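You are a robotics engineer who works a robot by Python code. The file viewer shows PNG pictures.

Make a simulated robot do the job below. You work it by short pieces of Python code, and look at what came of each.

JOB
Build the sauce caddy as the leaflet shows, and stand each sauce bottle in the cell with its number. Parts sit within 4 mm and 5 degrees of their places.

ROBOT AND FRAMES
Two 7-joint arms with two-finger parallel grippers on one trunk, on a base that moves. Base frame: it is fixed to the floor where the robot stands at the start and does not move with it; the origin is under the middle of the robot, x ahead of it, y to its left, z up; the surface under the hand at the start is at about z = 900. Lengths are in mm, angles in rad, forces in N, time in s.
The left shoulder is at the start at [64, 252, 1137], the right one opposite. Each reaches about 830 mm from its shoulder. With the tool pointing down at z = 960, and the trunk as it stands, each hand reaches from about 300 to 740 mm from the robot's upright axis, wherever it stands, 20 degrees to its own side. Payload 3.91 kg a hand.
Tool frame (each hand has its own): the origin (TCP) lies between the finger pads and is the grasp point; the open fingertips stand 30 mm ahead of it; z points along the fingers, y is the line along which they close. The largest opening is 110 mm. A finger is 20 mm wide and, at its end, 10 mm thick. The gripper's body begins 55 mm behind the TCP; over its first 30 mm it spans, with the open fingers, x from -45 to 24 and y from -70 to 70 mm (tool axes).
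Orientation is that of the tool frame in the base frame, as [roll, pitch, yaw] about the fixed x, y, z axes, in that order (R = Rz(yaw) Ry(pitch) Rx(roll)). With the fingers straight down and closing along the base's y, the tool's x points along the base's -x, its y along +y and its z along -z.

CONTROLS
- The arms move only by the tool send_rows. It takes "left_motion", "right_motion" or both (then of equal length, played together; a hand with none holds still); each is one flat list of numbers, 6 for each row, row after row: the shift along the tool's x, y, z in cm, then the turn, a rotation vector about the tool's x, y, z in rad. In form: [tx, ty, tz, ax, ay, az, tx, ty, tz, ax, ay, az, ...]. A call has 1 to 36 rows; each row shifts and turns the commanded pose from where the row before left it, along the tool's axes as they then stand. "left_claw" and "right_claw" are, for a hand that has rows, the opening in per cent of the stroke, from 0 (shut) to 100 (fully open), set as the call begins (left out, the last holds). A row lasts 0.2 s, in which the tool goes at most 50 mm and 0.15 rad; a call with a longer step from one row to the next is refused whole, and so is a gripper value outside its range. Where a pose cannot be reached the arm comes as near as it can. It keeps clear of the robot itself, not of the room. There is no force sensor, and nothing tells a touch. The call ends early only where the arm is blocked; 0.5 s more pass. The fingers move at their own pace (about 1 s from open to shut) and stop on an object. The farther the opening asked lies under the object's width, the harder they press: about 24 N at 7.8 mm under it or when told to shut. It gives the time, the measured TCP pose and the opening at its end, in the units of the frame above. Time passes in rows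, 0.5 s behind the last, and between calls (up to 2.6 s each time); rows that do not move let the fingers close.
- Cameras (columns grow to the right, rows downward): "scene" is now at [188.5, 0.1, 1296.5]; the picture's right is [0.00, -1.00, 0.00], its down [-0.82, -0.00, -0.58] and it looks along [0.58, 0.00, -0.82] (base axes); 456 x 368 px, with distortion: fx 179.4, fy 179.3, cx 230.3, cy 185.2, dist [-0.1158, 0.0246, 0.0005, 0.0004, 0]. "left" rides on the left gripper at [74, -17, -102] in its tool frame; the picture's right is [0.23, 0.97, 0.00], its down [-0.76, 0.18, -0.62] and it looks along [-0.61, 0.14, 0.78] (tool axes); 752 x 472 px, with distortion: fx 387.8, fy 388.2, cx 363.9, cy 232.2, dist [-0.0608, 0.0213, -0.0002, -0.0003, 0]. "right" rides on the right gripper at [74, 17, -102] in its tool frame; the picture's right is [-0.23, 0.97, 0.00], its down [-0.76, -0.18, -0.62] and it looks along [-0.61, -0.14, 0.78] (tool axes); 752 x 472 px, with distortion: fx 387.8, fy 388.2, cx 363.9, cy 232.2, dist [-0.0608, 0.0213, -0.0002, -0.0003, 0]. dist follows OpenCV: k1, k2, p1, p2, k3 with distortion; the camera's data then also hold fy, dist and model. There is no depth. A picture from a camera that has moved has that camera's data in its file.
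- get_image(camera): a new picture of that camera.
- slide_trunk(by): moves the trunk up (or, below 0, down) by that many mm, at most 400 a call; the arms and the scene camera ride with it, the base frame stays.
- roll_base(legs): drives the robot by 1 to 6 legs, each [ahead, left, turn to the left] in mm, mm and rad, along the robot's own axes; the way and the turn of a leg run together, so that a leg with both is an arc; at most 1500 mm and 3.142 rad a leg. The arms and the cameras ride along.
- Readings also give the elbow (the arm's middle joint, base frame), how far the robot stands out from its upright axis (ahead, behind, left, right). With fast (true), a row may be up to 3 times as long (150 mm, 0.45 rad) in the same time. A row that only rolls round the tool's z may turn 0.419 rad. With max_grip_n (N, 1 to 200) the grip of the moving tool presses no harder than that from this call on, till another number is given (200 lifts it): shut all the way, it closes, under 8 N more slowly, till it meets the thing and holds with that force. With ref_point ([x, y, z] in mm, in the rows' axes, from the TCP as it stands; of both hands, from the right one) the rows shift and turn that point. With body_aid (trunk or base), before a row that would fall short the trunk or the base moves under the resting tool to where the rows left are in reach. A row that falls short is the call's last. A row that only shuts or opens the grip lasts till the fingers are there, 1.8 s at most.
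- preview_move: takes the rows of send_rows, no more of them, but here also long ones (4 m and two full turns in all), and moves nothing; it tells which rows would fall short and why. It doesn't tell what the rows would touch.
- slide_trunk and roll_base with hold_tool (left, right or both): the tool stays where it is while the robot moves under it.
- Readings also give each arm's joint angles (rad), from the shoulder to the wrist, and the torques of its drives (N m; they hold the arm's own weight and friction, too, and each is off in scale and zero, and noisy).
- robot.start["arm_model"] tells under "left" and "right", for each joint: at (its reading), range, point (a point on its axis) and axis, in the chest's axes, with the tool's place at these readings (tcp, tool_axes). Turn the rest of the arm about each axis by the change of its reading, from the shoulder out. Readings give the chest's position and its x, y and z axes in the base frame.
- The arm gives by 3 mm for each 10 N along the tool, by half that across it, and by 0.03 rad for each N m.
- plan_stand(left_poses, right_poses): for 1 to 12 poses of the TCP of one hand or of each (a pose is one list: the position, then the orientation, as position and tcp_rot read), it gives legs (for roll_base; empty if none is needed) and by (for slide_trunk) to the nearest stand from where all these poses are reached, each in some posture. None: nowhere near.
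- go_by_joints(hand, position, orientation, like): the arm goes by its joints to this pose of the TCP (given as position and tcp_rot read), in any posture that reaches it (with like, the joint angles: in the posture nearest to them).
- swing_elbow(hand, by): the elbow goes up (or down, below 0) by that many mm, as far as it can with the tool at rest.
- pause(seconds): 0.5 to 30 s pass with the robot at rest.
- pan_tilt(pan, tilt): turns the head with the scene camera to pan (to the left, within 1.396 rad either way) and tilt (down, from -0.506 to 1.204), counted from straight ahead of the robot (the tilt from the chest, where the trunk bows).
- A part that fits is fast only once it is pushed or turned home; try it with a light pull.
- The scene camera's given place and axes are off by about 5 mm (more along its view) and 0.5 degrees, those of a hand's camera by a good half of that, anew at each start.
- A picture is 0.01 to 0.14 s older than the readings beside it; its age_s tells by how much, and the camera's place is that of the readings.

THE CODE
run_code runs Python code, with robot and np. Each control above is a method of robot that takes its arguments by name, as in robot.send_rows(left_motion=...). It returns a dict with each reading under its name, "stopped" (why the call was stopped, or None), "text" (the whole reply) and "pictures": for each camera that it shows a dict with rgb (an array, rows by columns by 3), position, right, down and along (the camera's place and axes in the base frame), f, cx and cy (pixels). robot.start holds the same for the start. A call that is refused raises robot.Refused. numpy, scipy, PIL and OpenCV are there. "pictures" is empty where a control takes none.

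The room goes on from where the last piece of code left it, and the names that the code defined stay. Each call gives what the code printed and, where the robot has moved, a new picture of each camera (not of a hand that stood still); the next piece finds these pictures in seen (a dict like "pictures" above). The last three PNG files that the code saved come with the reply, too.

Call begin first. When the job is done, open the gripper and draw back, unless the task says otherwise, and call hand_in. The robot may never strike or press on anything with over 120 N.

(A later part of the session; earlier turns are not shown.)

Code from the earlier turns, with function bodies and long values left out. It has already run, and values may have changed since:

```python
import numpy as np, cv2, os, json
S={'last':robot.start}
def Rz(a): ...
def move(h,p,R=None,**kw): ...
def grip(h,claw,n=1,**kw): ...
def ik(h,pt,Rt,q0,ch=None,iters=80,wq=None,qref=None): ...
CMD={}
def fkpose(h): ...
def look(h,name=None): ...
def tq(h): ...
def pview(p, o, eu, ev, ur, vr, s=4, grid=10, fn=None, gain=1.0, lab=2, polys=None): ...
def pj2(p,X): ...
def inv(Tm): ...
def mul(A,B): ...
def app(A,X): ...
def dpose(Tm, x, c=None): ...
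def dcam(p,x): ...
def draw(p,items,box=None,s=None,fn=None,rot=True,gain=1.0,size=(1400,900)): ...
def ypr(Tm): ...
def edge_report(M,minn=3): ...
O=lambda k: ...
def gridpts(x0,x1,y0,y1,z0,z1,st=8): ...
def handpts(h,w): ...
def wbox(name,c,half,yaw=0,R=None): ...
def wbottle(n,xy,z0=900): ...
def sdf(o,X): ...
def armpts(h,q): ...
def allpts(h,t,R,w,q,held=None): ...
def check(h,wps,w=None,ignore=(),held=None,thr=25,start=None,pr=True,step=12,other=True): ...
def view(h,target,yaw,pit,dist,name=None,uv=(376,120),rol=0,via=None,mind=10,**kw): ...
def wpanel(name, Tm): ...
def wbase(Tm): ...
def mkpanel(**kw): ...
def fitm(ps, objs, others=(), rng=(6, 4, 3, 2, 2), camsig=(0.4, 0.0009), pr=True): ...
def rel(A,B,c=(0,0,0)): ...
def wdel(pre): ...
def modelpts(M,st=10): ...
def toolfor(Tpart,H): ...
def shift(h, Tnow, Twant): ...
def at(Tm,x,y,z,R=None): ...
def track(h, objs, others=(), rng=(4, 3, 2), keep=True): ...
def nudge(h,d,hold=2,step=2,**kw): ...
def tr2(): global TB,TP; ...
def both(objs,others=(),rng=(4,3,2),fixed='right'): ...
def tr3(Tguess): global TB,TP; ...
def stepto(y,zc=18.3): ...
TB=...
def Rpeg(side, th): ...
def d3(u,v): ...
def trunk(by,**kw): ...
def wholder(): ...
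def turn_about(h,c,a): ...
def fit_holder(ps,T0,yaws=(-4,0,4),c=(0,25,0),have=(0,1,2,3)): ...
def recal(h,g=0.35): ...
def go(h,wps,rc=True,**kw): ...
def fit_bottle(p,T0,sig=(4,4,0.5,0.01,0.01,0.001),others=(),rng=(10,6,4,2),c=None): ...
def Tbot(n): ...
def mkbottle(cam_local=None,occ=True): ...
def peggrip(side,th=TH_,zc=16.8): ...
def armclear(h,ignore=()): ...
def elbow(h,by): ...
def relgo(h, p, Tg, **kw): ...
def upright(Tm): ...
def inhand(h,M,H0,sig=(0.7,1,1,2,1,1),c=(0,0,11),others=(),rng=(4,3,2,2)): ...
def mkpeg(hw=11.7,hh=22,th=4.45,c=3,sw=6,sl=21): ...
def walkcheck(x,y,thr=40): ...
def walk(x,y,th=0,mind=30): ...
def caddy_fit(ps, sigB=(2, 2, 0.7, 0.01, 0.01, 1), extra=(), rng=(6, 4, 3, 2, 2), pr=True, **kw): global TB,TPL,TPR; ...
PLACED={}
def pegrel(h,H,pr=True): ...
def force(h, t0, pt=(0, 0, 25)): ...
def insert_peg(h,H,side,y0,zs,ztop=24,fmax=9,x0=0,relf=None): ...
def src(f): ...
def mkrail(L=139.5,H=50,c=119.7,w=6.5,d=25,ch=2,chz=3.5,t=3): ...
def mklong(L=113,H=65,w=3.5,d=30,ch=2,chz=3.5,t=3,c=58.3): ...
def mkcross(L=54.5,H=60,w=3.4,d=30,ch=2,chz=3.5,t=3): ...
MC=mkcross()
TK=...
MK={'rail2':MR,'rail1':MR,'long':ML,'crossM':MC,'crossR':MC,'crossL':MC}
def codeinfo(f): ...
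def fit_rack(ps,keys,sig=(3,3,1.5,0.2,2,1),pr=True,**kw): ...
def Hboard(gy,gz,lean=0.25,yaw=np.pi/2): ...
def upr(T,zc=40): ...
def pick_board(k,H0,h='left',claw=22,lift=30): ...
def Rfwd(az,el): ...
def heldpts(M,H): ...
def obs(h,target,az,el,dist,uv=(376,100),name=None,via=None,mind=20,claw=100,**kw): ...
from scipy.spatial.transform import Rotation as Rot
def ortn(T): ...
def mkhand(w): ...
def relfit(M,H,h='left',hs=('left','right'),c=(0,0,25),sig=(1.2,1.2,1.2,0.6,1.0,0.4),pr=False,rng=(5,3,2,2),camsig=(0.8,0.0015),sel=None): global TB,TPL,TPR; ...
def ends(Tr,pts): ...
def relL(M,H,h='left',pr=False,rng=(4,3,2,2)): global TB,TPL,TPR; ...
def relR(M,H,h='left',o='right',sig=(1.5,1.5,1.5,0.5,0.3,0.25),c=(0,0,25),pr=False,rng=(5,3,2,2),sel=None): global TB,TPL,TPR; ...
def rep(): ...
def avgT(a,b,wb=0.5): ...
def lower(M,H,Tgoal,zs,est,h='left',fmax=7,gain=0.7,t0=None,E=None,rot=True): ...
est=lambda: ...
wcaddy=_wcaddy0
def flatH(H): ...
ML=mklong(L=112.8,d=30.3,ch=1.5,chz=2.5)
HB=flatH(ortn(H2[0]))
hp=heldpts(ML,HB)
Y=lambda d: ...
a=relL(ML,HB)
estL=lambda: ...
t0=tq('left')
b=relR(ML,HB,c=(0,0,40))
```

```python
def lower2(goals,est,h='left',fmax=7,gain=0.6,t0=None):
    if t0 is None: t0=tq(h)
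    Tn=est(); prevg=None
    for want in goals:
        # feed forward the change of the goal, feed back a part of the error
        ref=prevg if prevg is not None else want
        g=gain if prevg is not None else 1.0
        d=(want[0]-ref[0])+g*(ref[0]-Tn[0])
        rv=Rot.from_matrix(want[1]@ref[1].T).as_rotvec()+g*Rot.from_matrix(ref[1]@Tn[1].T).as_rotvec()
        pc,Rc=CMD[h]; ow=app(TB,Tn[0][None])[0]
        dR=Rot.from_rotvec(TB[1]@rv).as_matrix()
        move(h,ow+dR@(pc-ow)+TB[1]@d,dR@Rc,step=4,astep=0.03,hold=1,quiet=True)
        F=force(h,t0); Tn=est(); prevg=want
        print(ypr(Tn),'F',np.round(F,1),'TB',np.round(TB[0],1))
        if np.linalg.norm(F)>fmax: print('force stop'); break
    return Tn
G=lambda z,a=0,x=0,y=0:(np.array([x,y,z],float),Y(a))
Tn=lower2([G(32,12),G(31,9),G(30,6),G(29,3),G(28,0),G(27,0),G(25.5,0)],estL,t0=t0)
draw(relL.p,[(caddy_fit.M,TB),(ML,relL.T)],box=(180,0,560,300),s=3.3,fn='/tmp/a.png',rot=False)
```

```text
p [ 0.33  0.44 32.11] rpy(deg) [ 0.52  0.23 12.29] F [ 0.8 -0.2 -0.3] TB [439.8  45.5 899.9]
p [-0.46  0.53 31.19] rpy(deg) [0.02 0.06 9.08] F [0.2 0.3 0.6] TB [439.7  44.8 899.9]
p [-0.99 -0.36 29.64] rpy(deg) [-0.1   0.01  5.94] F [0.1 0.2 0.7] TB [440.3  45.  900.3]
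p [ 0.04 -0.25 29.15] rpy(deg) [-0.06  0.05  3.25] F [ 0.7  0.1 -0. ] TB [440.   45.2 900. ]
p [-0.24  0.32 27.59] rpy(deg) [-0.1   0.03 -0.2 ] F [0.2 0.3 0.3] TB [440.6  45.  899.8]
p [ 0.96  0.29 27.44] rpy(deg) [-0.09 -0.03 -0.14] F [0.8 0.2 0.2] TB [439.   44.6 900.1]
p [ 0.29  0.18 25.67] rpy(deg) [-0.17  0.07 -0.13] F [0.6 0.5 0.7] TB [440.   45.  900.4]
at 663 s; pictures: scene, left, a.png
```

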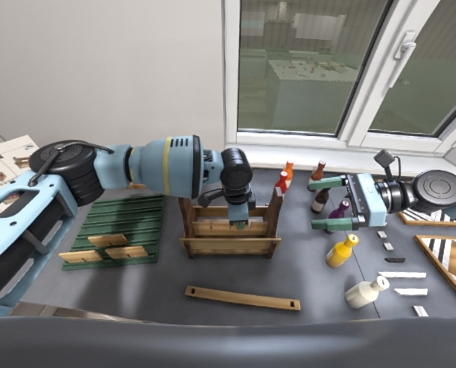

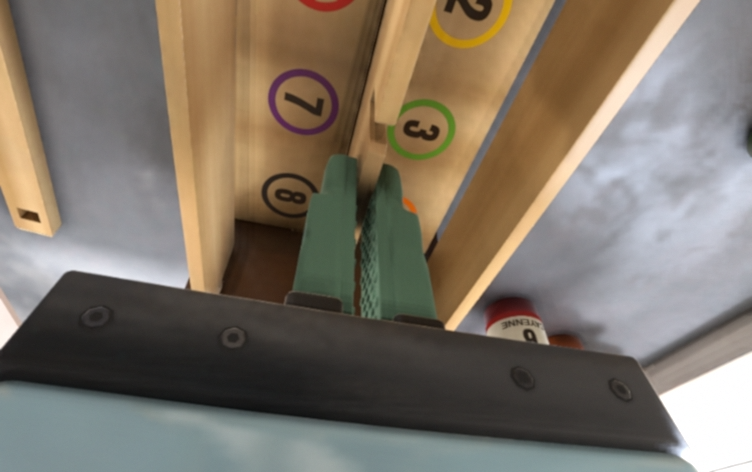

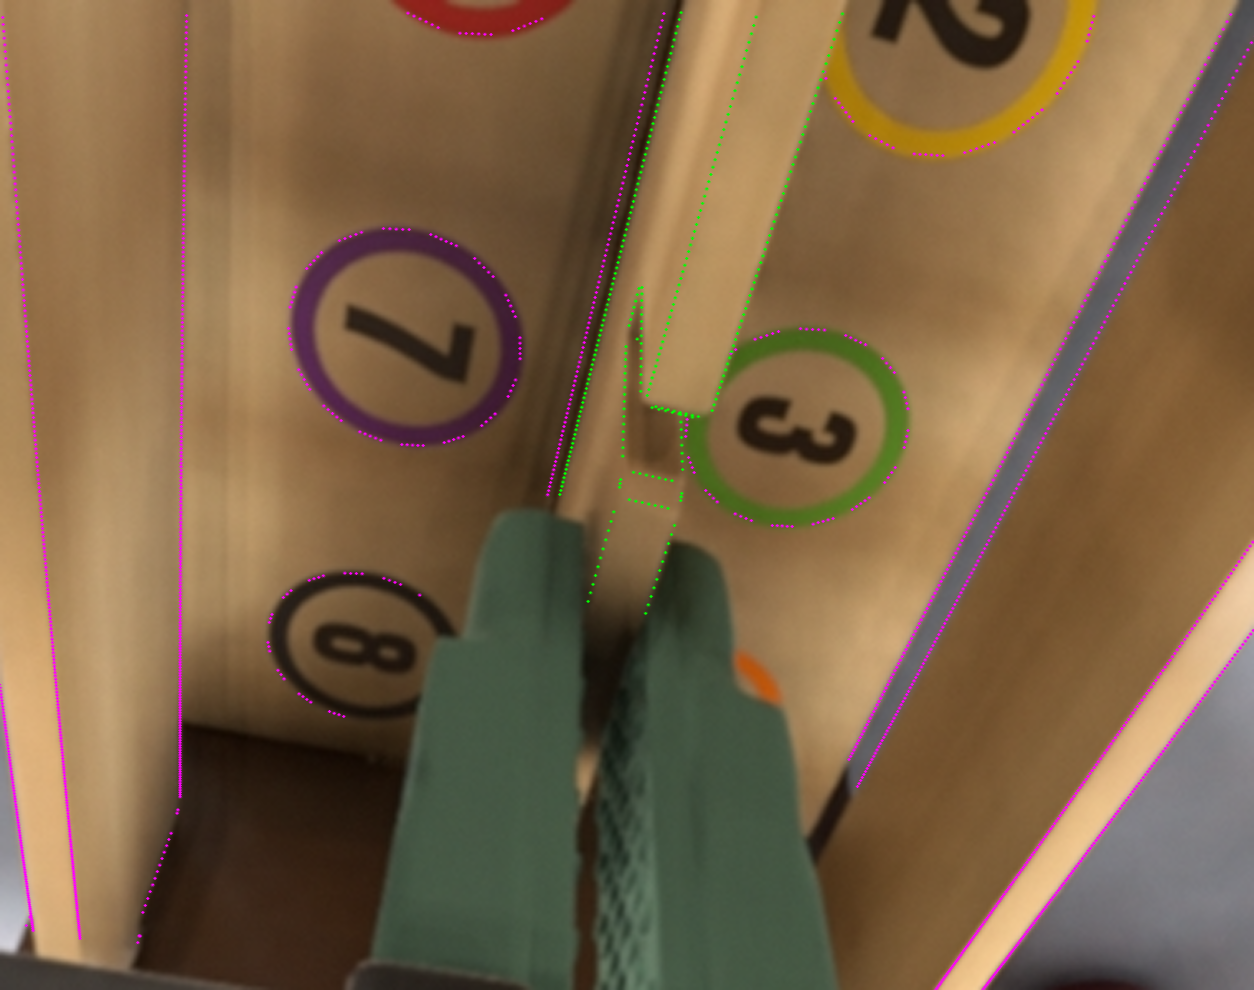

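```python
Tn=lower2([G(24.5),G(23),G(21.5),G(20),G(19),G(18),G(17.2),G(16.5)],estL,t0=t0,fmax=6,gain=0.5)
armclear('left')
draw(relL.p,[(caddy_fit.M,TB),(ML,relL.T)],box=(180,0,560,300),s=3.3,fn='/tmp/a.png',rot=False)
```

```text
p [ 0.   -0.91 24.68] rpy(deg) [0.37 0.08 0.37] F [0.2 0.3 0.7] TB [440.   45.1 900.7]
p [-0.37 -0.12 22.9 ] rpy(deg) [ 0.31 -0.03 -0.12] F [ 0.7 -0.3  0.3] TB [439.9  44.7 899.6]
p [-0.24  0.17 21.48] rpy(deg) [ 0.32  0.07 -0.12] F [0.2 0.4 0.5] TB [439.8  45.3 900.1]
p [-0.12 -0.24 19.93] rpy(deg) [-0.22  0.01 -0.12] F [0.2 0.3 1. ] TB [439.7  44.8 900. ]
p [ 0.09 -0.12 19.67] rpy(deg) [-0.17 -0.05  0.25] F [1.4 0.2 0.5] TB [440.   44.9 900.6]
p [-0.32 -0.1  18.78] rpy(deg) [ 0.02 -0.15  0.18] F [ 1.2 -0.   3.1] TB [439.9  45.1 899.5]
p [-0.27 -0.08 18.78] rpy(deg) [ 0.06 -0.1   0.16] F [0.7 0.6 5.3] TB [439.8  45.3 899.4]
p [-0.16 -0.08 18.81] rpy(deg) [0.06 0.11 0.13] F [-1.4  1.6 10.3] TB [439.8  45.1 899.9]
force stop
left arm clearance [(23, 'fore', 'PL_4'), (42, 'fore2', 'PL_4'), (77, 'fore', 'PL_3')]
at 668 s; pictures: scene, left, a.png
```

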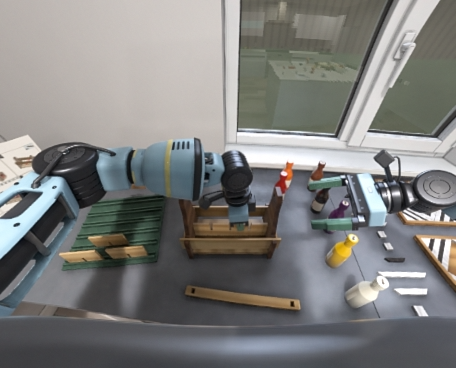

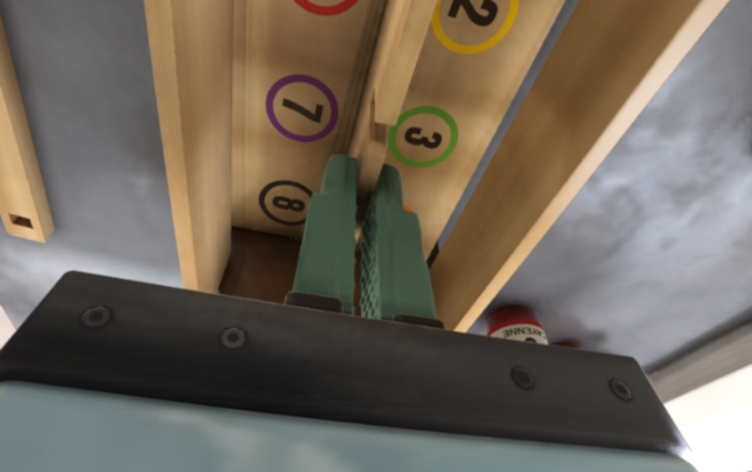

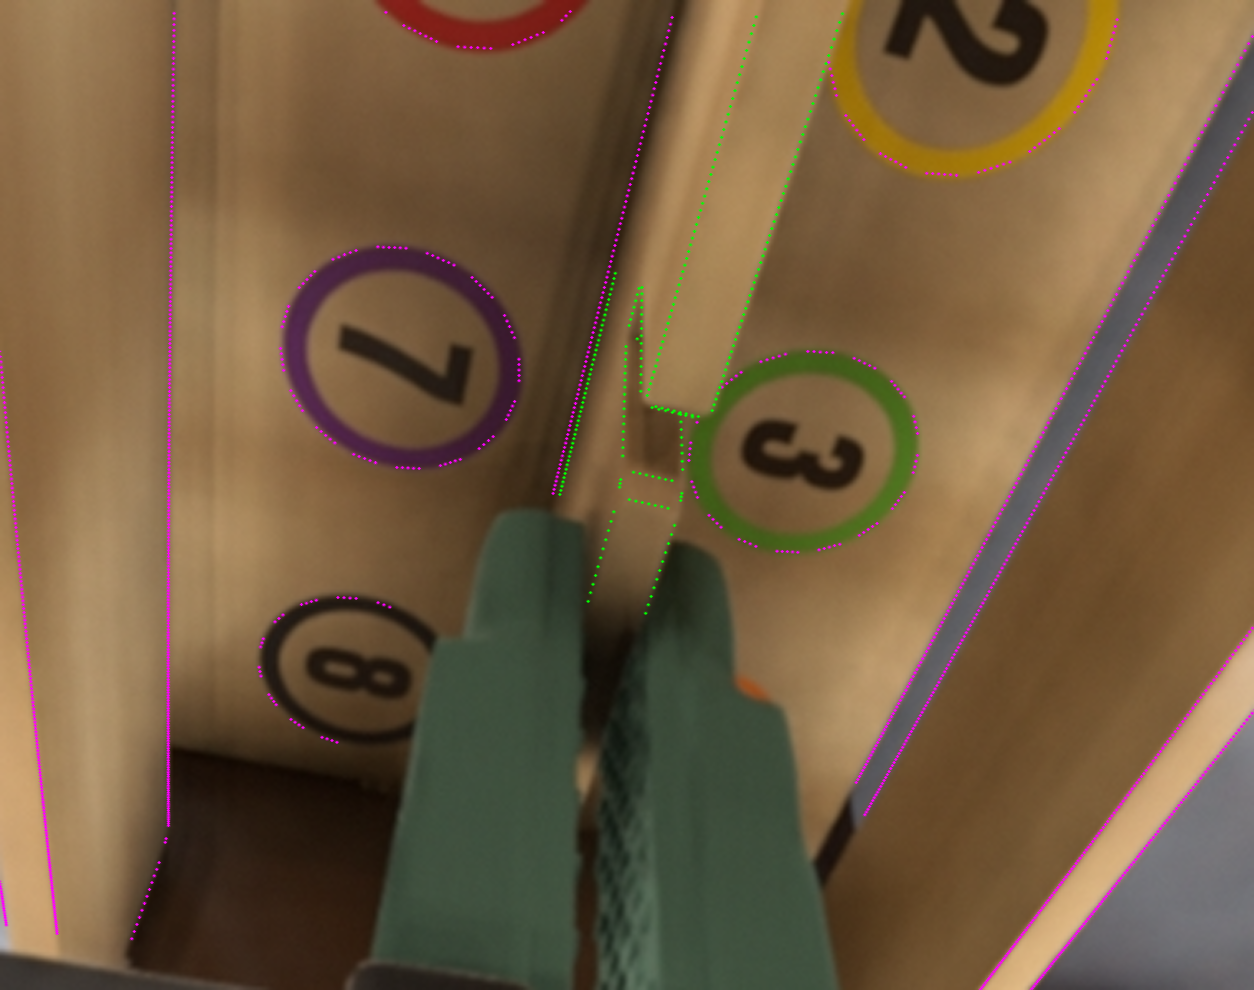

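```python
nudge('left',[0,0,2.7]); print(force('left',t0))
grip('left',20,2)
p0,R0=CMD['left']
go('left',[(p0+[0,0,35],R0),(p0+[0,0,90],R0)],mind=3,step=12,quiet=True)
pl=look('left')
r=caddy_fit([pl],extra=[dict(M=ML,T=at(TB,0,0,19),sig=(0.3,1,0.3,0.1,2,0.2),c=(0,0,0),sel=lambda X:X[:,2]>20)],camsig=(0.3,0.001))
print(ypr(mul(inv(TB),r[0])))
PLACED['long']=(ML,(np.array([0,0,19.]),np.eye(3))); wcaddy()
draw(fitm.ps[0],[(caddy_fit.M,TB),(ML,r[0])],box=(200,0,560,280),s=3.5,fn='/tmp/a.png',rot=False)
```

```text
[0.6 0.6 3.6]
left w 22.3
 obj 0 [(0, 582, 0.17)] d [-0.53 -0.57 -0.4   0.   -0.    0.13] sd [0.33 0.39 0.3  0.01 0.01 0.14]
 obj 1 [(0, 82, 0.13)] d [-0.04 -0.25 -0.01  0.   -0.81  0.04] sd [0.29 0.45 0.29 0.1  0.65 0.17]
 cams [[0.1, 0.0, 0.1]]
p [ 0.49  0.32 19.39] rpy(deg) [ 0.   -0.46 -0.05]
at 672 s; pictures: scene, left, a.png
```

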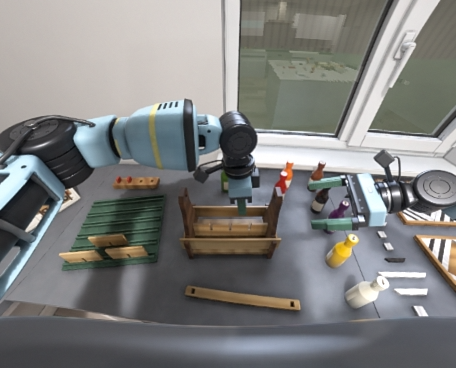

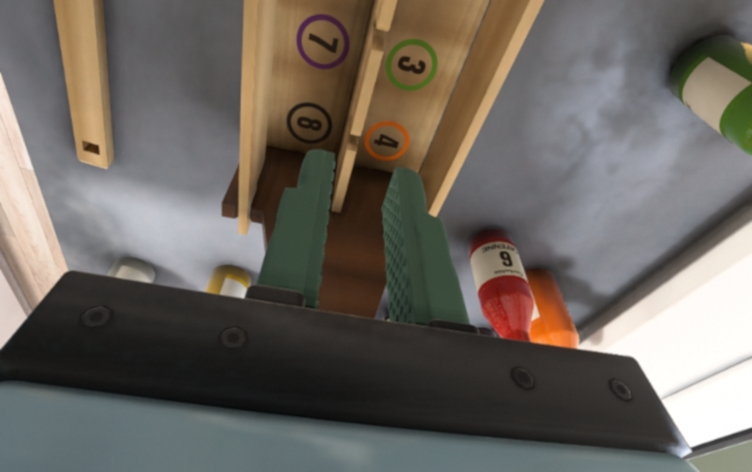

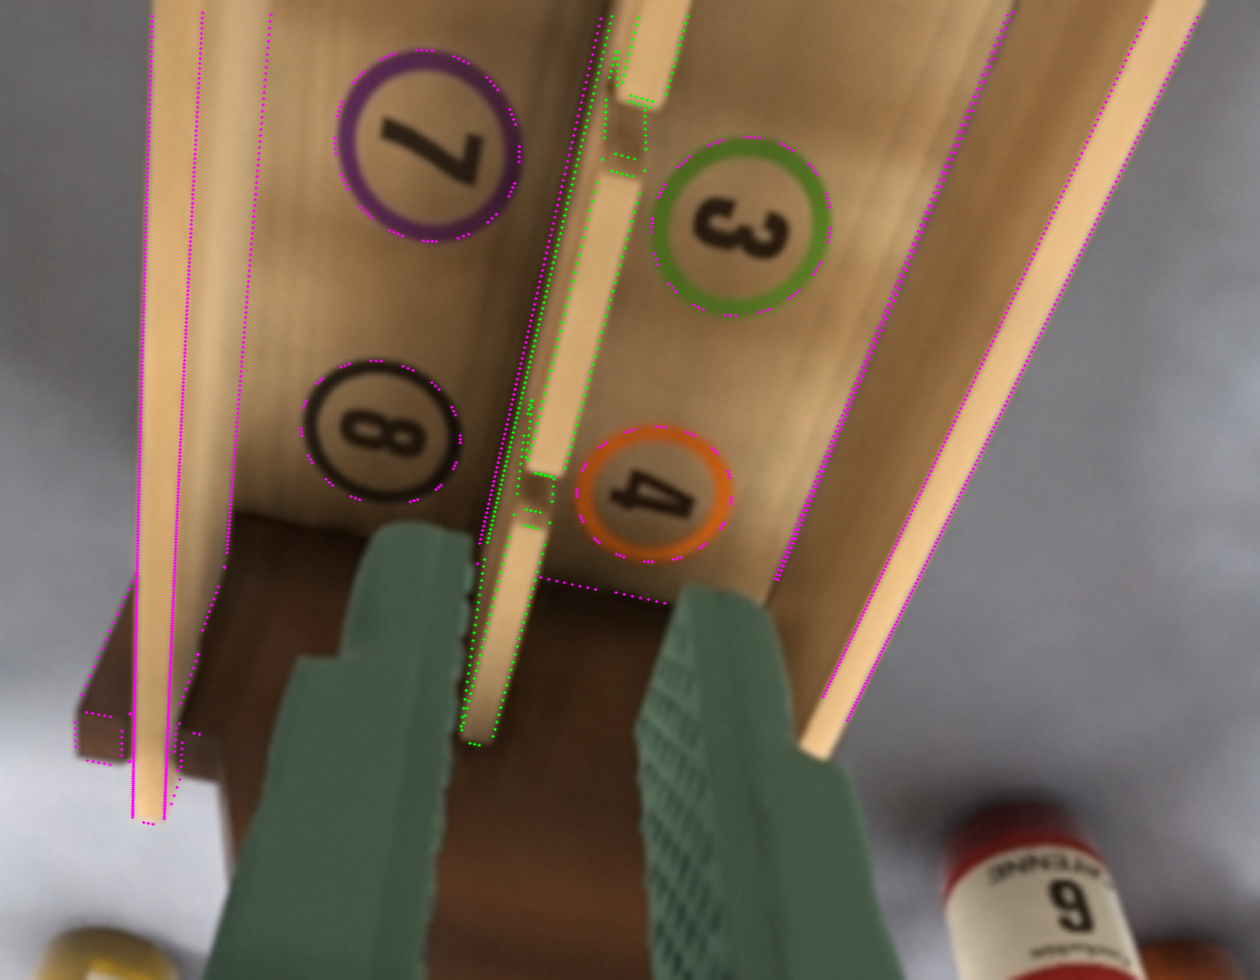

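```python
HC0=Hboard(35,72,0.61,np.pi/2)
Tc=lambda y,z,a=0,x=0: at(TB,x,y,z,Y(90+a))
q0=np.array([1.56,1.428,-1.255,2.126,1.461,-1.25,2.482])
for d in [np.zeros(3),np.array([60,0,0]),np.array([60,-100,0])]:
  print('shift',d)
  for k in ['crossM','crossR','crossL']:
    T=toolfor(upr(TK[k]),HC0); r=ik('left',T[0]+d,T[1],q0); print(k,np.round(T[0]),np.round(r[0],2),np.round(r[1],3))
  for y in (-58.3,0,58.3):
    for z in (24,130):
        T=toolfor(Tc(y,z),HC0); 
        print(y,z,np.round(T[0]),end=' '); 
        for qq in [q0,np.array([1.7,0.6,-1.5,2.1,2.2,-1.2,-2.4])]:
            r=ik('left',T[0]+d,T[1],qq); print(np.round(r[0],2),np.round(r[1],3),end=' ')
        print()
```

```text
shift [0. 0. 0.]
crossM [394. 461. 979.] [ 1.31  1.48 -1.43  1.76  2.09 -1.08  1.78] 0.0
crossR [358. 384. 979.] [ 1.28  1.5  -1.44  2.05  1.94 -0.93  2.04] 0.0
crossL [337. 524. 979.] [ 1.31  1.66 -1.5   1.76  2.2  -1.12  1.55] 0.0
-58.3 24 [404. -14. 996.] [ 0.14 -0.38 -0.51  2.21 -0.45 -1.62  2.98] 0.463 [ 1.92 -0.05 -2.    1.9   1.01 -1.37 -1.04] 0.0 
-58.3 130 [ 405.  -14. 1102.] [ 0.44 -0.38 -0.58  2.29 -0.55 -1.99  2.98] 0.501 [ 2.2  -0.01 -1.9   1.94  1.29 -1.34 -1.13] 0.0 
0 24 [404.  45. 996.] [ 0.17 -0.38 -0.44  2.26 -0.46 -1.71  2.98] 0.342 [ 1.89  0.14 -2.    2.06  0.92 -1.4  -1.05] 0.0 
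0 130 [ 405.   45. 1102.] [ 0.43 -0.38 -0.5   2.33 -0.56 -1.99  2.98] 0.372 [ 2.18  0.17 -1.9   2.11  1.22 -1.37 -1.13] 0.0 
58.3 24 [404. 103. 996.] [ 0.2  -0.38 -0.35  2.31 -0.46 -1.77  2.98] 0.22 [ 1.86  0.34 -2.    2.2   0.83 -1.43 -1.11] 0.0 
58.3 130 [ 405.  103. 1102.] [ 0.42 -0.38 -0.42  2.37 -0.55 -1.99  2.98] 0.252 [ 2.15  0.37 -1.9   2.25  1.16 -1.39 -1.18] 0.0 
shift [60  0  0]
crossM [394. 461. 979.] [ 1.35  1.3  -1.4   1.54  2.08 -1.16  1.77] 0.0
crossR [358. 384. 979.] [ 1.32  1.34 -1.41  1.85  1.96 -1.01  2.02] 0.0
crossL [337. 524. 979.] [ 1.32  1.48 -1.44  1.57  2.18 -1.19  1.59] 0.0
-58.3 24 [404. -14. 996.] [ 0.34 -0.38 -0.38  2.03 -0.34 -1.6   2.98] 0.47 [ 1.9  -0.02 -2.    1.72  1.02 -1.27 -1.21] 0.0 
-58.3 130 [ 405.  -14. 1102.] [ 0.62 -0.38 -0.43  2.09 -0.42 -1.97  2.98] 0.504 [ 2.15  0.01 -1.92  1.77  1.28 -1.28 -1.3 ] 0.0 
0 24 [404.  45. 996.] [ 0.35 -0.38 -0.31  2.08 -0.37 -1.68  2.98] 0.35 [ 1.88  0.17 -2.    1.88  0.94 -1.3  -1.22] 0.0 
0 130 [ 405.   45. 1102.] [ 0.62 -0.38 -0.36  2.13 -0.44 -1.99  2.98] 0.372 [ 2.13  0.19 -1.92  1.93  1.21 -1.3  -1.31] 0.0 
58.3 24 [404. 103. 996.] [ 0.37 -0.38 -0.24  2.12 -0.39 -1.73  2.98] 0.228 [ 1.86  0.36 -1.98  2.01  0.86 -1.31 -1.28] 0.0 
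58.3 130 [ 405.  103. 1102.] [ 0.61 -0.38 -0.27  2.17 -0.45 -1.99  2.98] 0.243 [ 2.11  0.38 -1.91  2.06  1.15 -1.32 -1.36] 0.0 
shift [  60 -100    0]
crossM [394. 461. 979.] [ 1.34  1.21 -1.39  1.75  1.93 -1.04  2.07] 0.0
crossR [358. 384. 979.] [ 1.32  1.17 -1.41  1.99  1.73 -0.94  2.38] 0.0
crossL [337. 524. 979.] [ 1.31  1.44 -1.42  1.84  2.03 -1.03  1.9 ] 0.0
-58.3 24 [404. -14. 996.] [ 0.32 -0.38 -0.47  1.91 -0.27 -1.44  2.98] 0.673 [ 1.9  -0.32 -2.03  1.36  1.18 -1.22 -1.28] 0.0 
-58.3 130 [ 405.  -14. 1102.] [ 0.56 -0.38 -0.52  2.01 -0.34 -1.77  2.98] 0.727 [ 2.14 -0.29 -1.93  1.41  1.4  -1.25 -1.38] 0.0 
0 24 [404.  45. 996.] [ 0.33 -0.38 -0.42  1.98 -0.32 -1.54  2.98] 0.555 [ 1.91 -0.14 -2.01  1.59  1.09 -1.25 -1.22] 0.0 
0 130 [ 405.   45. 1102.] [ 0.59 -0.38 -0.47  2.06 -0.39 -1.89  2.98] 0.598 [ 2.15 -0.11 -1.93  1.63  1.33 -1.26 -1.32] 0.0 
58.3 24 [404. 103. 996.] [ 0.34 -0.38 -0.36  2.04 -0.35 -1.63  2.98] 0.436 [ 1.9   0.04 -2.    1.77  1.   -1.28 -1.21] 0.0 
58.3 130 [ 405.  103. 1102.] [ 0.62 -0.38 -0.41  2.11 -0.43 -1.99  2.98] 0.466 [ 2.15  0.06 -1.92  1.82  1.26 -1.28 -1.3 ] 0.0
at 672 s; pictures: none, as the robot has not moved
```

```python
HC0=Hboard(-35,72,-0.61,-np.pi/2); HCm=Hboard(-28,72,-0.3,-np.pi/2)
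Tc=lambda y,z,a=0,x=0: at(TB,x,y,z,Y(-90+a))
q0=np.array(S['last']['left_joint angles']); print(q0)
for H_,k,y in [(HCm,'crossR',0),(HC0,'crossM',-58.3),(HC0,'crossL',58.3)]:
    T=toolfor(upr(TK[k]),H_); r=ik('left',T[0],T[1],q0); print(k,np.round(T[0]),np.round(r[0],2),np.round(r[1],3))
    r=ik('left',T[0]+[0,0,200],T[1],q0); print(k,np.round(T[0]),np.round(r[0],2),np.round(r[1],3))
    check('left',[(T[0]+[0,0,1],T[1])],w=22,start=T,thr=30,ignore=[k])
    for z in (24,130):
        T=toolfor(Tc(y,z),H_); r=ik('left',T[0],T[1],q0); print(y,z,np.round(T[0]),np.round(r[0],2),np.round(r[1],3))
        check('left',[(T[0]+[0,0,1],T[1])],w=6,start=T,thr=30)
```

```text
[ 1.887  0.195 -1.658  1.606  1.716 -1.403 -0.164]
crossR [367. 321. 979.] [ 1.89  0.87 -2.02  2.15  1.41 -1.53 -0.13] 0.0
crossR [367. 321. 979.] [ 2.2   0.91 -1.72  2.13  1.84 -1.89 -0.23] 0.0
0 24 [411.  45. 996.] [ 1.86  0.2  -1.89  1.91  1.26 -1.31 -1.36] 0.0
  near left ('finger', 'in_long') (6.6, [411.0, 45.0, 997.0])
  near left ('finger', 'in_railN') (16.5, [411.0, 45.0, 997.0])
0 130 [ 412.   45. 1102.] [ 2.    0.25 -1.7   1.92  1.47 -1.46 -1.45] 0.0
crossM [404. 392. 979.] [ 1.92  0.81 -2.14  1.96  1.34 -1.71 -0.25] 0.0
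crossM [404. 392. 979.] [ 2.36  0.84 -2.06  1.99  1.68 -1.97 -0.43] 0.0
  near left ('finger', 'crossR') (15.7, [404.0, 392.0, 980.0])
-58.3 24 [404. -14. 996.] [ 1.95 -0.06 -2.03  1.9   1.03 -1.34 -1.02] 0.0
  near left ('finger', 'in_long') (6.6, [404.0, -14.0, 997.0])
  near left ('finger', 'in_railN') (7.6, [404.0, -14.0, 997.0])
  near left ('body', 'PR_2') (11.5, [404.0, -14.0, 997.0])
  near left ('body', 'PR_3') (13.9, [404.0, -14.0, 997.0])
  near left ('body', 'PR_4') (23.7, [404.0, -14.0, 997.0])
  near left ('body', 'PR_1') (28.1, [404.0, -14.0, 997.0])
-58.3 130 [ 405.  -14. 1102.] [ 2.11  0.02 -1.83  1.94  1.24 -1.43 -1.16] 0.0
crossL [347. 455. 979.] [ 1.95  1.08 -2.19  2.16  1.2  -1.73 -0.3 ] 0.0
crossL [347. 455. 979.] [ 2.61  1.07 -2.27  2.19  1.64 -1.97 -0.5 ] 0.0
  near left ('finger', 'crossM') (16.2, [347.0, 455.0, 980.0])
58.3 24 [404. 103. 996.] [ 1.96  0.29 -2.1   2.2   0.87 -1.34 -1.03] 0.0
  near left ('finger', 'in_long') (6.6, [404.0, 103.0, 997.0])
  near left ('finger', 'in_railN') (7.6, [404.0, 103.0, 997.0])
  near left ('body', 'PL_2') (11.3, [404.0, 103.0, 997.0])
  near left ('body', 'PL_3') (13.4, [404.0, 103.0, 997.0])
  near left ('cam', 'PL_4') (17.2, [404.0, 103.0, 997.0])
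  near left ('body', 'PL_4') (23.2, [404.0, 103.0, 997.0])
58.3 130 [ 405.  103. 1102.] [ 2.12  0.38 -1.87  2.25  1.14 -1.43 -1.2 ] 0.0
at 672 s; pictures: none, as the robot has not moved
```

```python
H0=HCm
Tp=toolfor(upr(TK['crossR']),H0)
p0,R0=CMD['left']
go('left',[(p0+[0,0,95],R0),(np.array([400,290,1180.]),R0),(Tp[0]+[0,0,130],Tp[1]),(Tp[0]+[0,0,60],Tp[1])],mind=12)
pd_=look('left','rkG')
fit_rack([pd_],['crossM','crossR'],sig=(1.5,1.5,0.5,0.1,1,0.3))
draw(fitm.ps[0],[(MK[k],TK[k]) for k in TK if k[:5]=='cross'],box=(200,0,600,330),s=3,fn='/tmp/b.png',rot=False)
```

```text
left at [ 369.3  322.1 1036.7] err [ 2.8  0.6 -2. ] aerr(deg) [-0.1  0.1 -0.1] w 22.3 elb [254.3, 549.4, 1261.9]
 obj 0 [(0, 59, 0.25)] d [ 0.33  0.19  0.06 -0.   -0.04 -0.01] sd [0.69 0.45 0.5  0.1  0.93 0.28]
 obj 1 [(0, 78, 0.1)] d [ 0.44  0.61  0.01 -0.    0.18  0.08] sd [0.66 0.61 0.49 0.1  0.92 0.2 ]
 cams [[-0.0, -0.1, -0.0]]
crossM p [399.45 426.52 907.26] rpy(deg) [ 0.   -0.01  8.3 ]
crossR p [363.02 349.88 906.7 ] rpy(deg) [ 0.   -0.04  8.21]
at 677 s; pictures: scene, left, b.png
```

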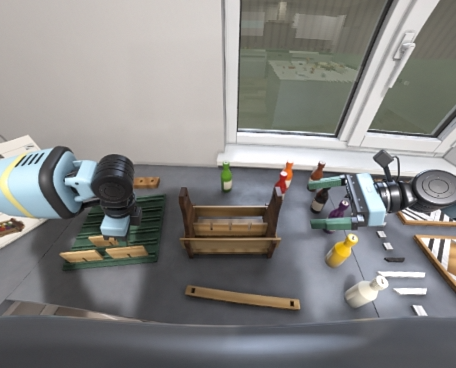

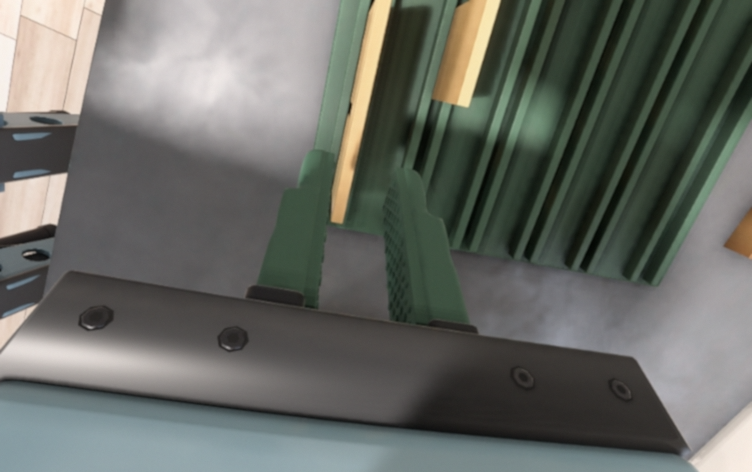

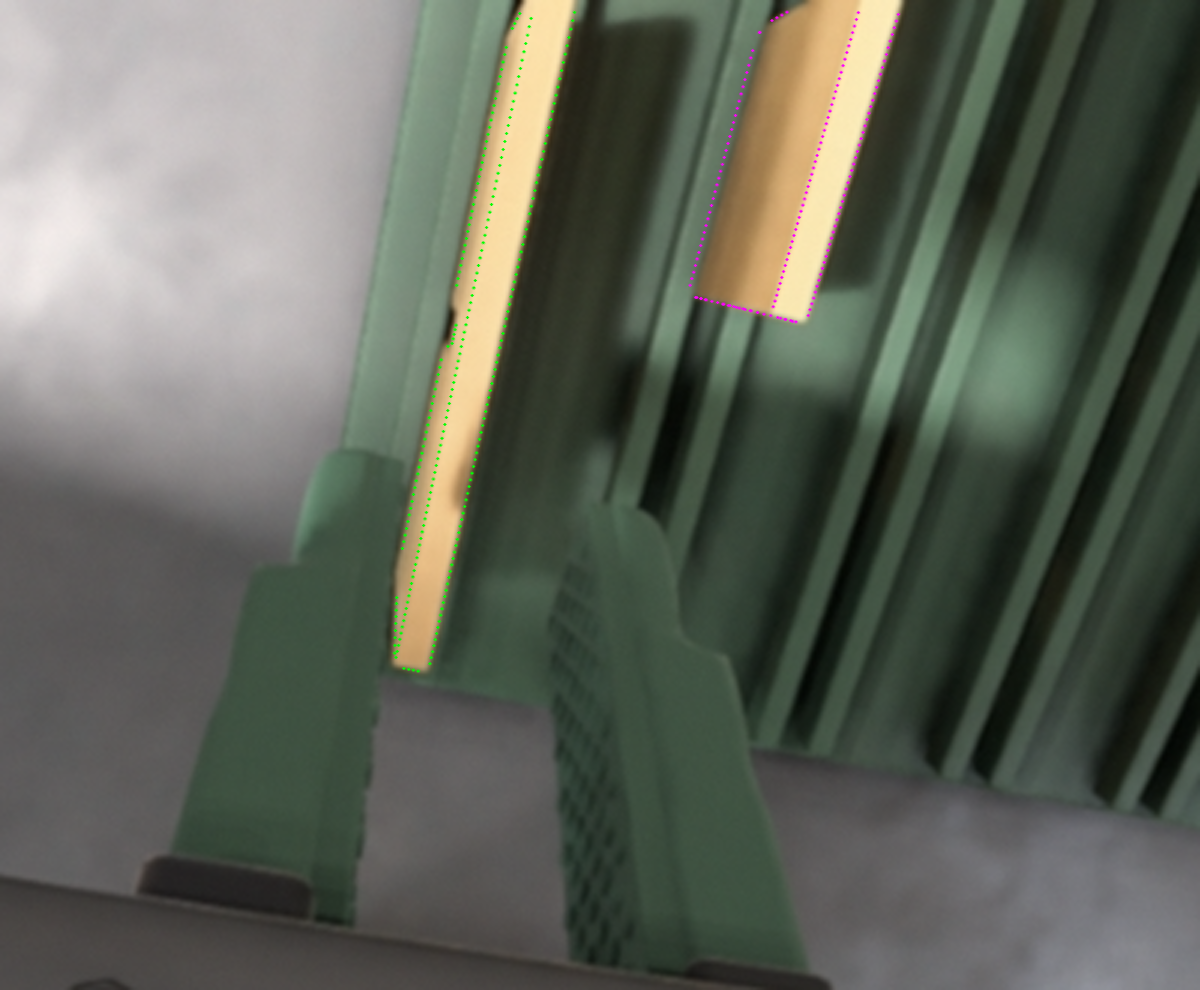

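```python
HB=flatH(ortn(pick_board('crossR',H0))); print(ypr(HB),ypr(H0))
hp=heldpts(MC,HB)
p0,R0=CMD['left']
go('left',[(p0+[0,0,70],R0),toolfor(Tc(290,200,60,-40),HB),toolfor(Tc(240,240,30,-20),HB),toolfor(Tc(50,240,0,0),HB)],held=hp,mind=12)
pr_=obs('right',Tc(50,270)[0],85,5,250,(376,90),'crossface',via=[((400,-180,1210),Rfwd(np.radians(80),np.radians(15)))])
Tw=mul(fkpose('left'),HB)
Ts=fitm([pr_],[dict(M=MC,T=Tw,sig=(2,2,2,1,1,1),c=(0,0,50))],camsig=(0.3,0.0005))
print(rel(Ts[0],Tw))
Tf=Ts[0]; pf=fitm.ps[0]
o=app(Tf,np.array([[3,0,0.]]))[0]
pview(pf,o,Tf[1][:,1],Tf[1][:,2],(-62,62),(-6,68),s=10,grid=5,fn='/tmp/a.png')
```

```text
left at [365.9 323.  980. ] err [-1.1  0.8  1.3] aerr(deg) [-0.1  0.1 -0.2] w 24.0 elb [258.9, 542.7, 1242.8]
pos err [-1.    1.08  0.33]
left w 5.1
F after grip [ 0.4  0.2 -1.2]
3 F [-0.1 -0.1  0.2]
5 F [ 0.1  0.2 -0.4]
22 F [-0.   0.1 -1.1]
p [ 4.41  0.   77.49] rpy(deg) [162.98   0.    90.  ] p [ 5.47  0.   77.06] rpy(deg) [162.81   0.    90.  ]
  near left ('held', 'PL_4') (18.0, [408.0, 153.0, 1212.0])
left at [ 413.6   94.3 1212.8] err [ 0.6 -0.3  0.5] aerr(deg) [-0.1 -0.1  0.1] w 5.1 elb [331.6, 401.1, 1355.7]
right at [ 420.6  -39.7 1189.3] err [0.5 0.4 1.4] aerr(deg) [ 0.1  0.1 -0.1] w 109.8 elb [217.1, -474.7, 1193.9]
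 obj 0 [(0, 132, 0.2)] d [-2.72  2.02  0.52  0.02  0.3  -0.04] sd [0.61 0.37 0.37 0.37 0.64 0.72]
 cams [[-0.0, -0.1, -0.0]]
pt [ 2.87 -2.03 -0.51] rot(deg) [-0.01 -0.17  0.02]
at 691 s; pictures: scene, right, left, a.png
```

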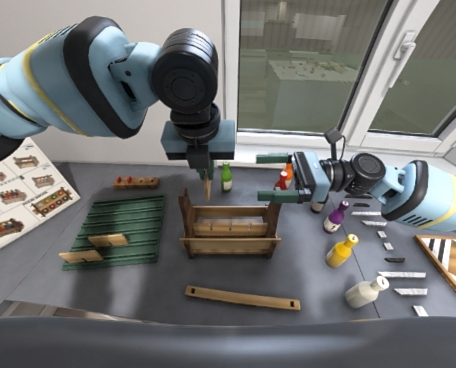

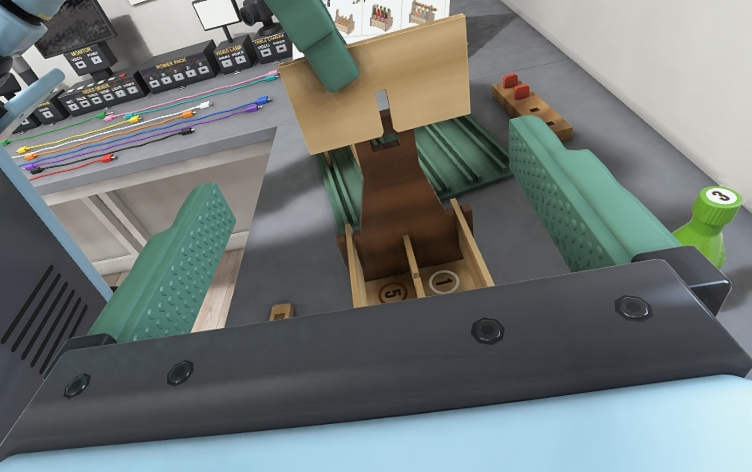

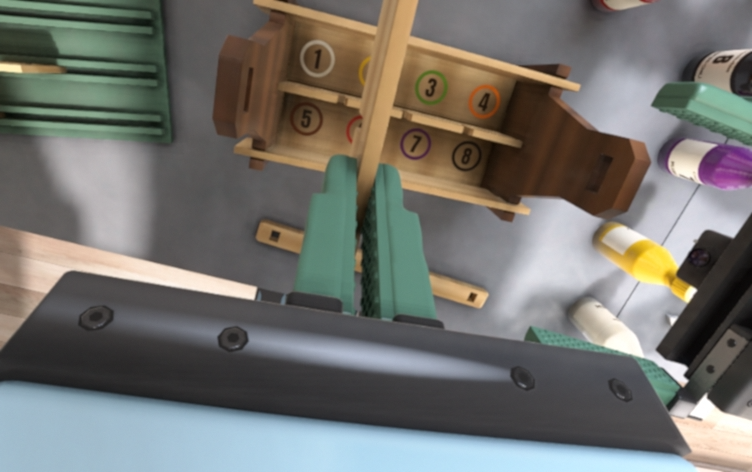

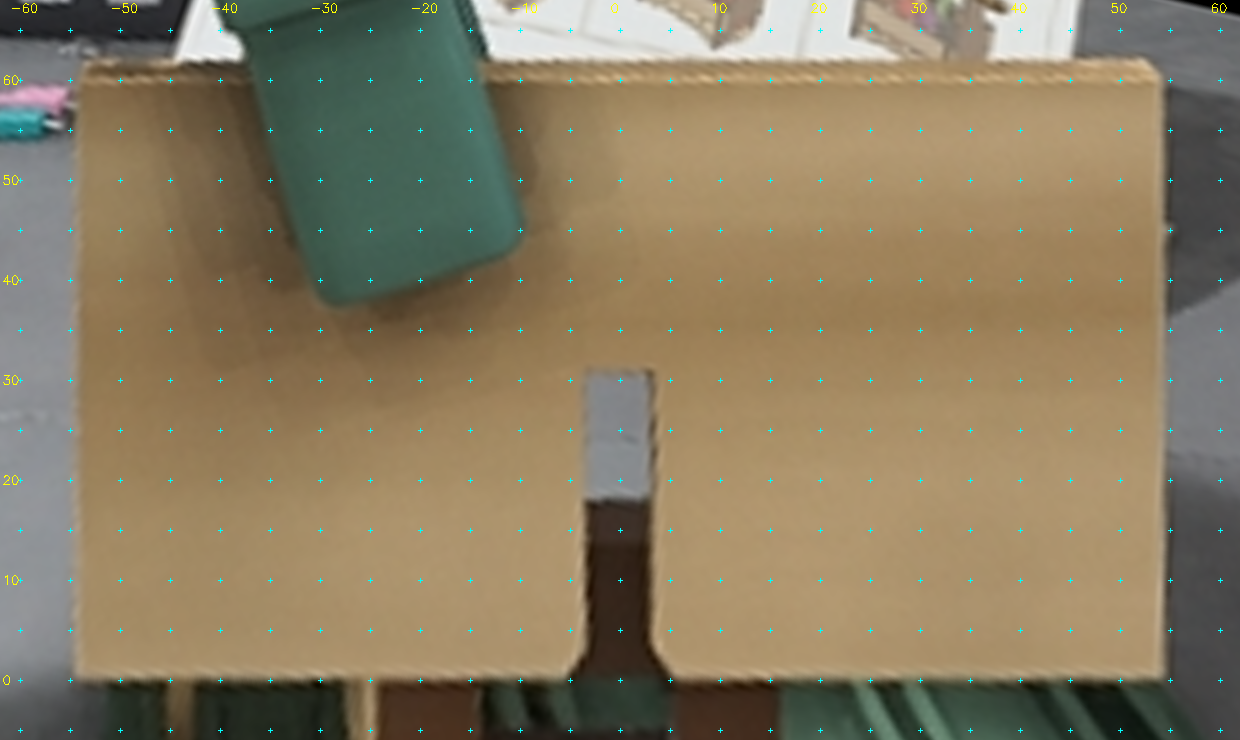

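```python
MC=mkcross(L=54.4,w=3.5,d=31,ch=1.6,chz=3)
for k in ('crossM','crossR','crossL'): MK[k]=MC
po=obs('right',at(TB,25,0,80)[0],106,22,380,(376,115),via=[((450,-160,1200),Rfwd(np.radians(95),np.radians(12)))])
print(S['last']['right_joint angles'])
go('left',[toolfor(Tc(0,235,0),HB),toolfor(Tc(0,150,0),HB),toolfor(Tc(0,104,0),HB)],held=hp,mind=6)
a=relL(MC,HB); b=relR(MC,HB,sig=(1.5,2.5,1.5,0.3,0.5,0.25),c=(0,0,40)); print('L',ypr(a),relL.n,relL.res); print('R',ypr(b))
draw(relL.p,[(caddy_fit.M,TB),(MC,relL.T)],box=(130,0,630,300),s=2.8,fn='/tmp/a.png',rot=False)
draw(relR.p,[(caddy_fit.M,relR.TB),(MC,relR.T)],box=(230,0,500,280),s=3.5,fn='/tmp/b.png',rot=False)
```

```text
right at [ 524.8 -157.2 1136.5] err [ 1.3 -1.7 -0.6] aerr(deg) [-0.2 -0.1 -0.1] w 109.8 elb [278.9, -410.7, 1175.9]
[1.433, 0.749, -1.107, 1.206, 2.436, -1.532, 1.731]
  near left ('held', 'in_railF') (9.5, [413.0, 45.0, 1076.0])
  near left ('held', 'in_railN') (9.5, [413.0, 45.0, 1076.0])
  near left ('held', 'in_long') (20.1, [413.0, 45.0, 1076.0])
left at [ 413.7   45.9 1075.8] err [ 1.   1.3 -0.6] aerr(deg) [-0.  -0.1  0.1] w 5.1 elb [356.8, 353.1, 1288.8]
L p [  0.24   0.74 103.57] rpy(deg) [  0.05   0.07 -89.89] 847 0.405781775685149
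R p [  1.04   1.62 104.38] rpy(deg) [  0.04   0.1  -89.75]
at 695 s; pictures: scene, right, left, a.png, b.png
```

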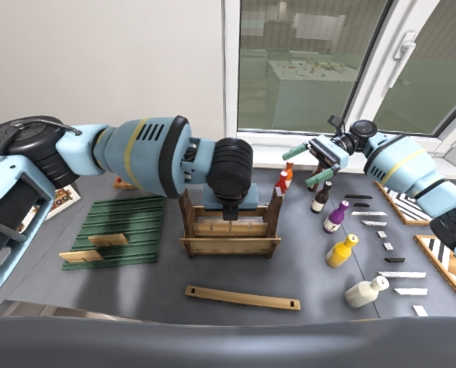

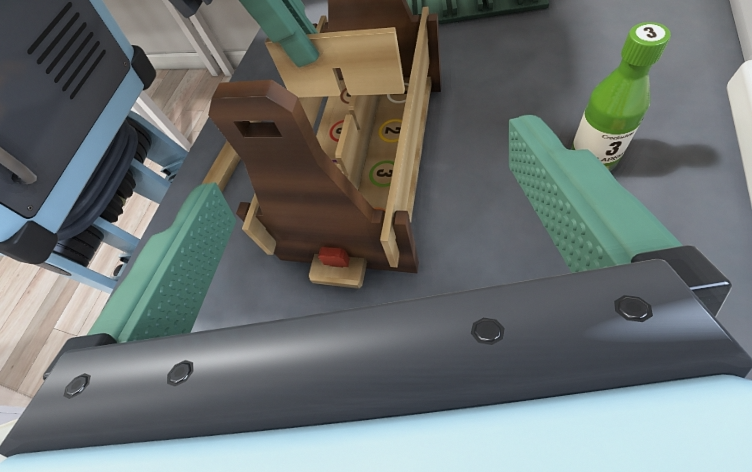

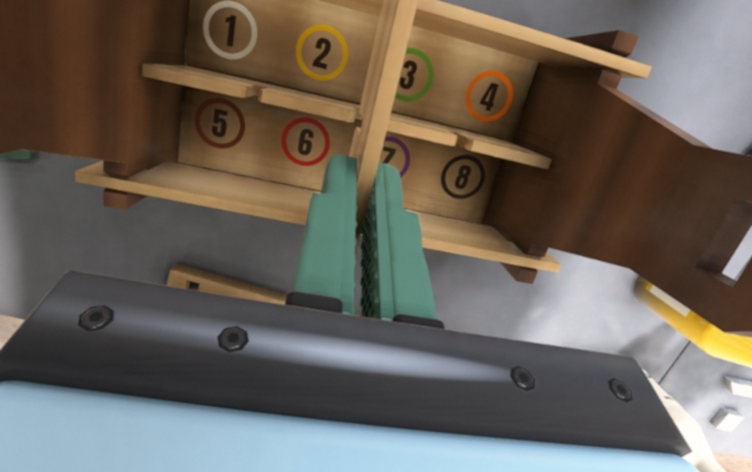

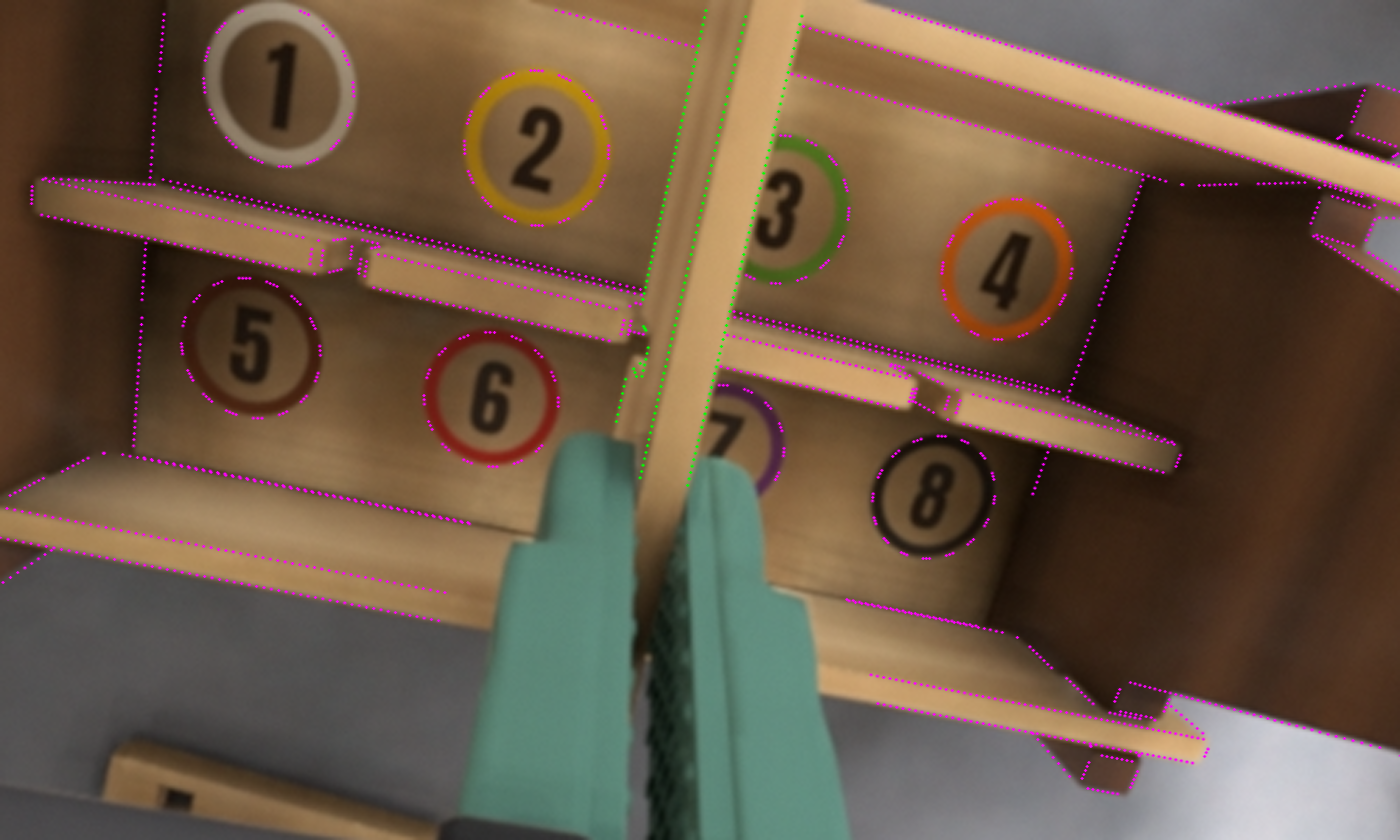

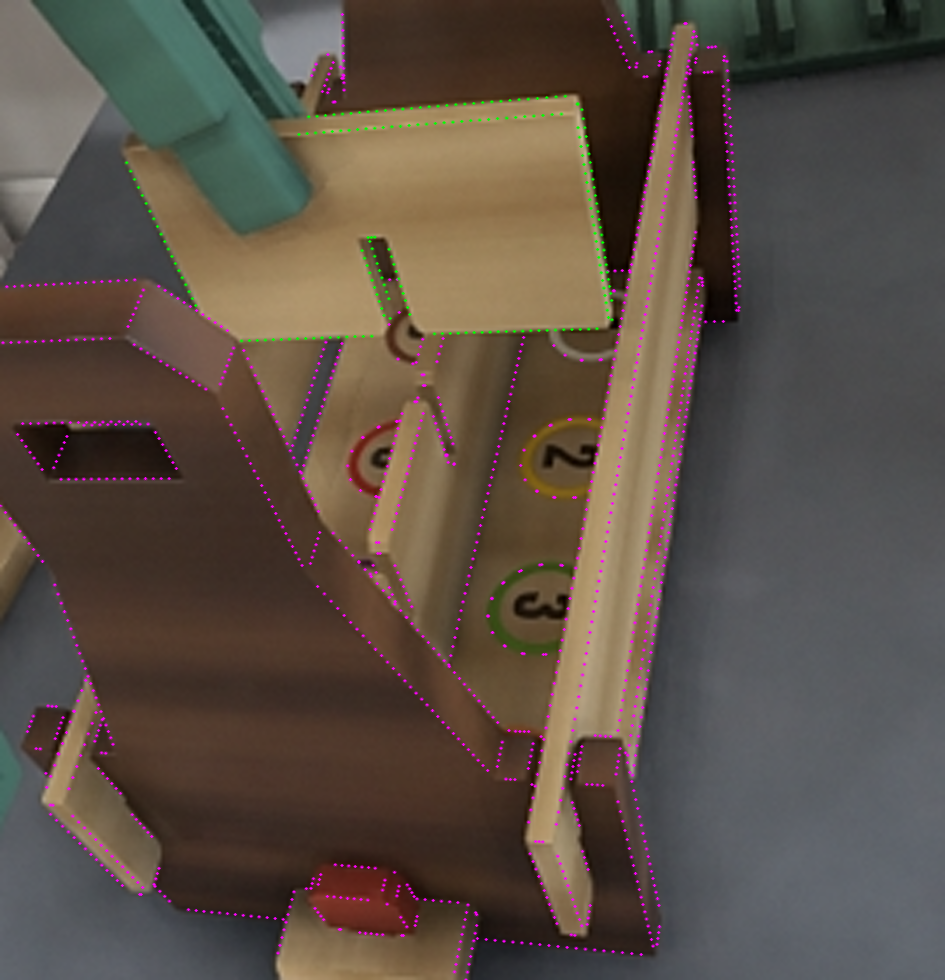

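```python
def estC():
    a=relL(MC,HB); b=relR(MC,HB,sig=(1.5,2.5,1.5,0.3,0.5,0.25),c=(0,0,40))
    t=a[0].copy(); dx=b[0][0]-a[0][0]-(b[0][1]-a[0][1])*(-0.27)
    estC.dx=dx
    if abs(dx)<2.5: t[0]+=0.5*dx
    return (t,a[1])
GC=lambda y,z,a=0,x=0:(np.array([x,y,z],float),Y(-90+a))
t0=tq('left')
Tn=lower2([GC(0,101,16),GC(0,94,16),GC(0,89,16),GC(0,88.5,8),GC(0,88,0),GC(0,85),GC(0,80),GC(0,70),GC(0,60),GC(0,57)],estC,t0=t0)
print(estC.dx)
draw(relR.p,[(caddy_fit.M,relR.TB),(MC,relR.T)],box=(280,20,450,200),s=5,fn='/tmp/b.png',rot=False)
```

```text
p [  0.29  -1.68 101.81] rpy(deg) [ -0.1   -0.17 -74.44] F [ 0.6 -0.7 -1.1] TB [439.8  44.7 899.8]
p [ 0.46 -0.35 94.48] rpy(deg) [ -0.16  -0.11 -74.  ] F [ 0.5 -0.1 -0.9] TB [439.8  45.4 899.7]
p [-0.48 -0.26 89.13] rpy(deg) [ -0.09  -0.16 -73.97] F [ 0.8 -0.4 -0.9] TB [439.2  45.1 899.8]
p [ 0.01  0.87 88.79] rpy(deg) [  0.16   0.34 -81.79] F [ 0.9 -0.2 -1.4] TB [439.3  45.4 899.7]
p [-0.95 -0.8  88.43] rpy(deg) [  0.22  -0.16 -90.08] F [ 0.7 -0.  -1.2] TB [439.6  45.2 899.3]
p [-0.93  0.4  85.03] rpy(deg) [  0.09  -0.15 -90.02] F [ 0.9 -0.2 -1.8] TB [439.8  45.1 899. ]
p [ 1.04 -0.08 79.87] rpy(deg) [  0.16   0.36 -90.03] F [ 0.3 -0.4 -2. ] TB [439.7  44.9 899.4]
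p [ 0.97  0.05 70.17] rpy(deg) [  0.1   -0.11 -89.99] F [ 0.8  0.1 -1.8] TB [439.5  45.5 899.2]
p [ 0.58  0.84 59.57] rpy(deg) [ -0.33  -0.14 -90.1 ] F [ 1.2 -0.3 -1.6] TB [440.4  45.1 900.3]
p [-0.62  0.6  56.45] rpy(deg) [ -0.05   0.2  -90.08] F [ 1.3 -0.  -1.3] TB [439.8  45.3 899.4]
-0.511859027623063
at 706 s; pictures: scene, left, b.png
```

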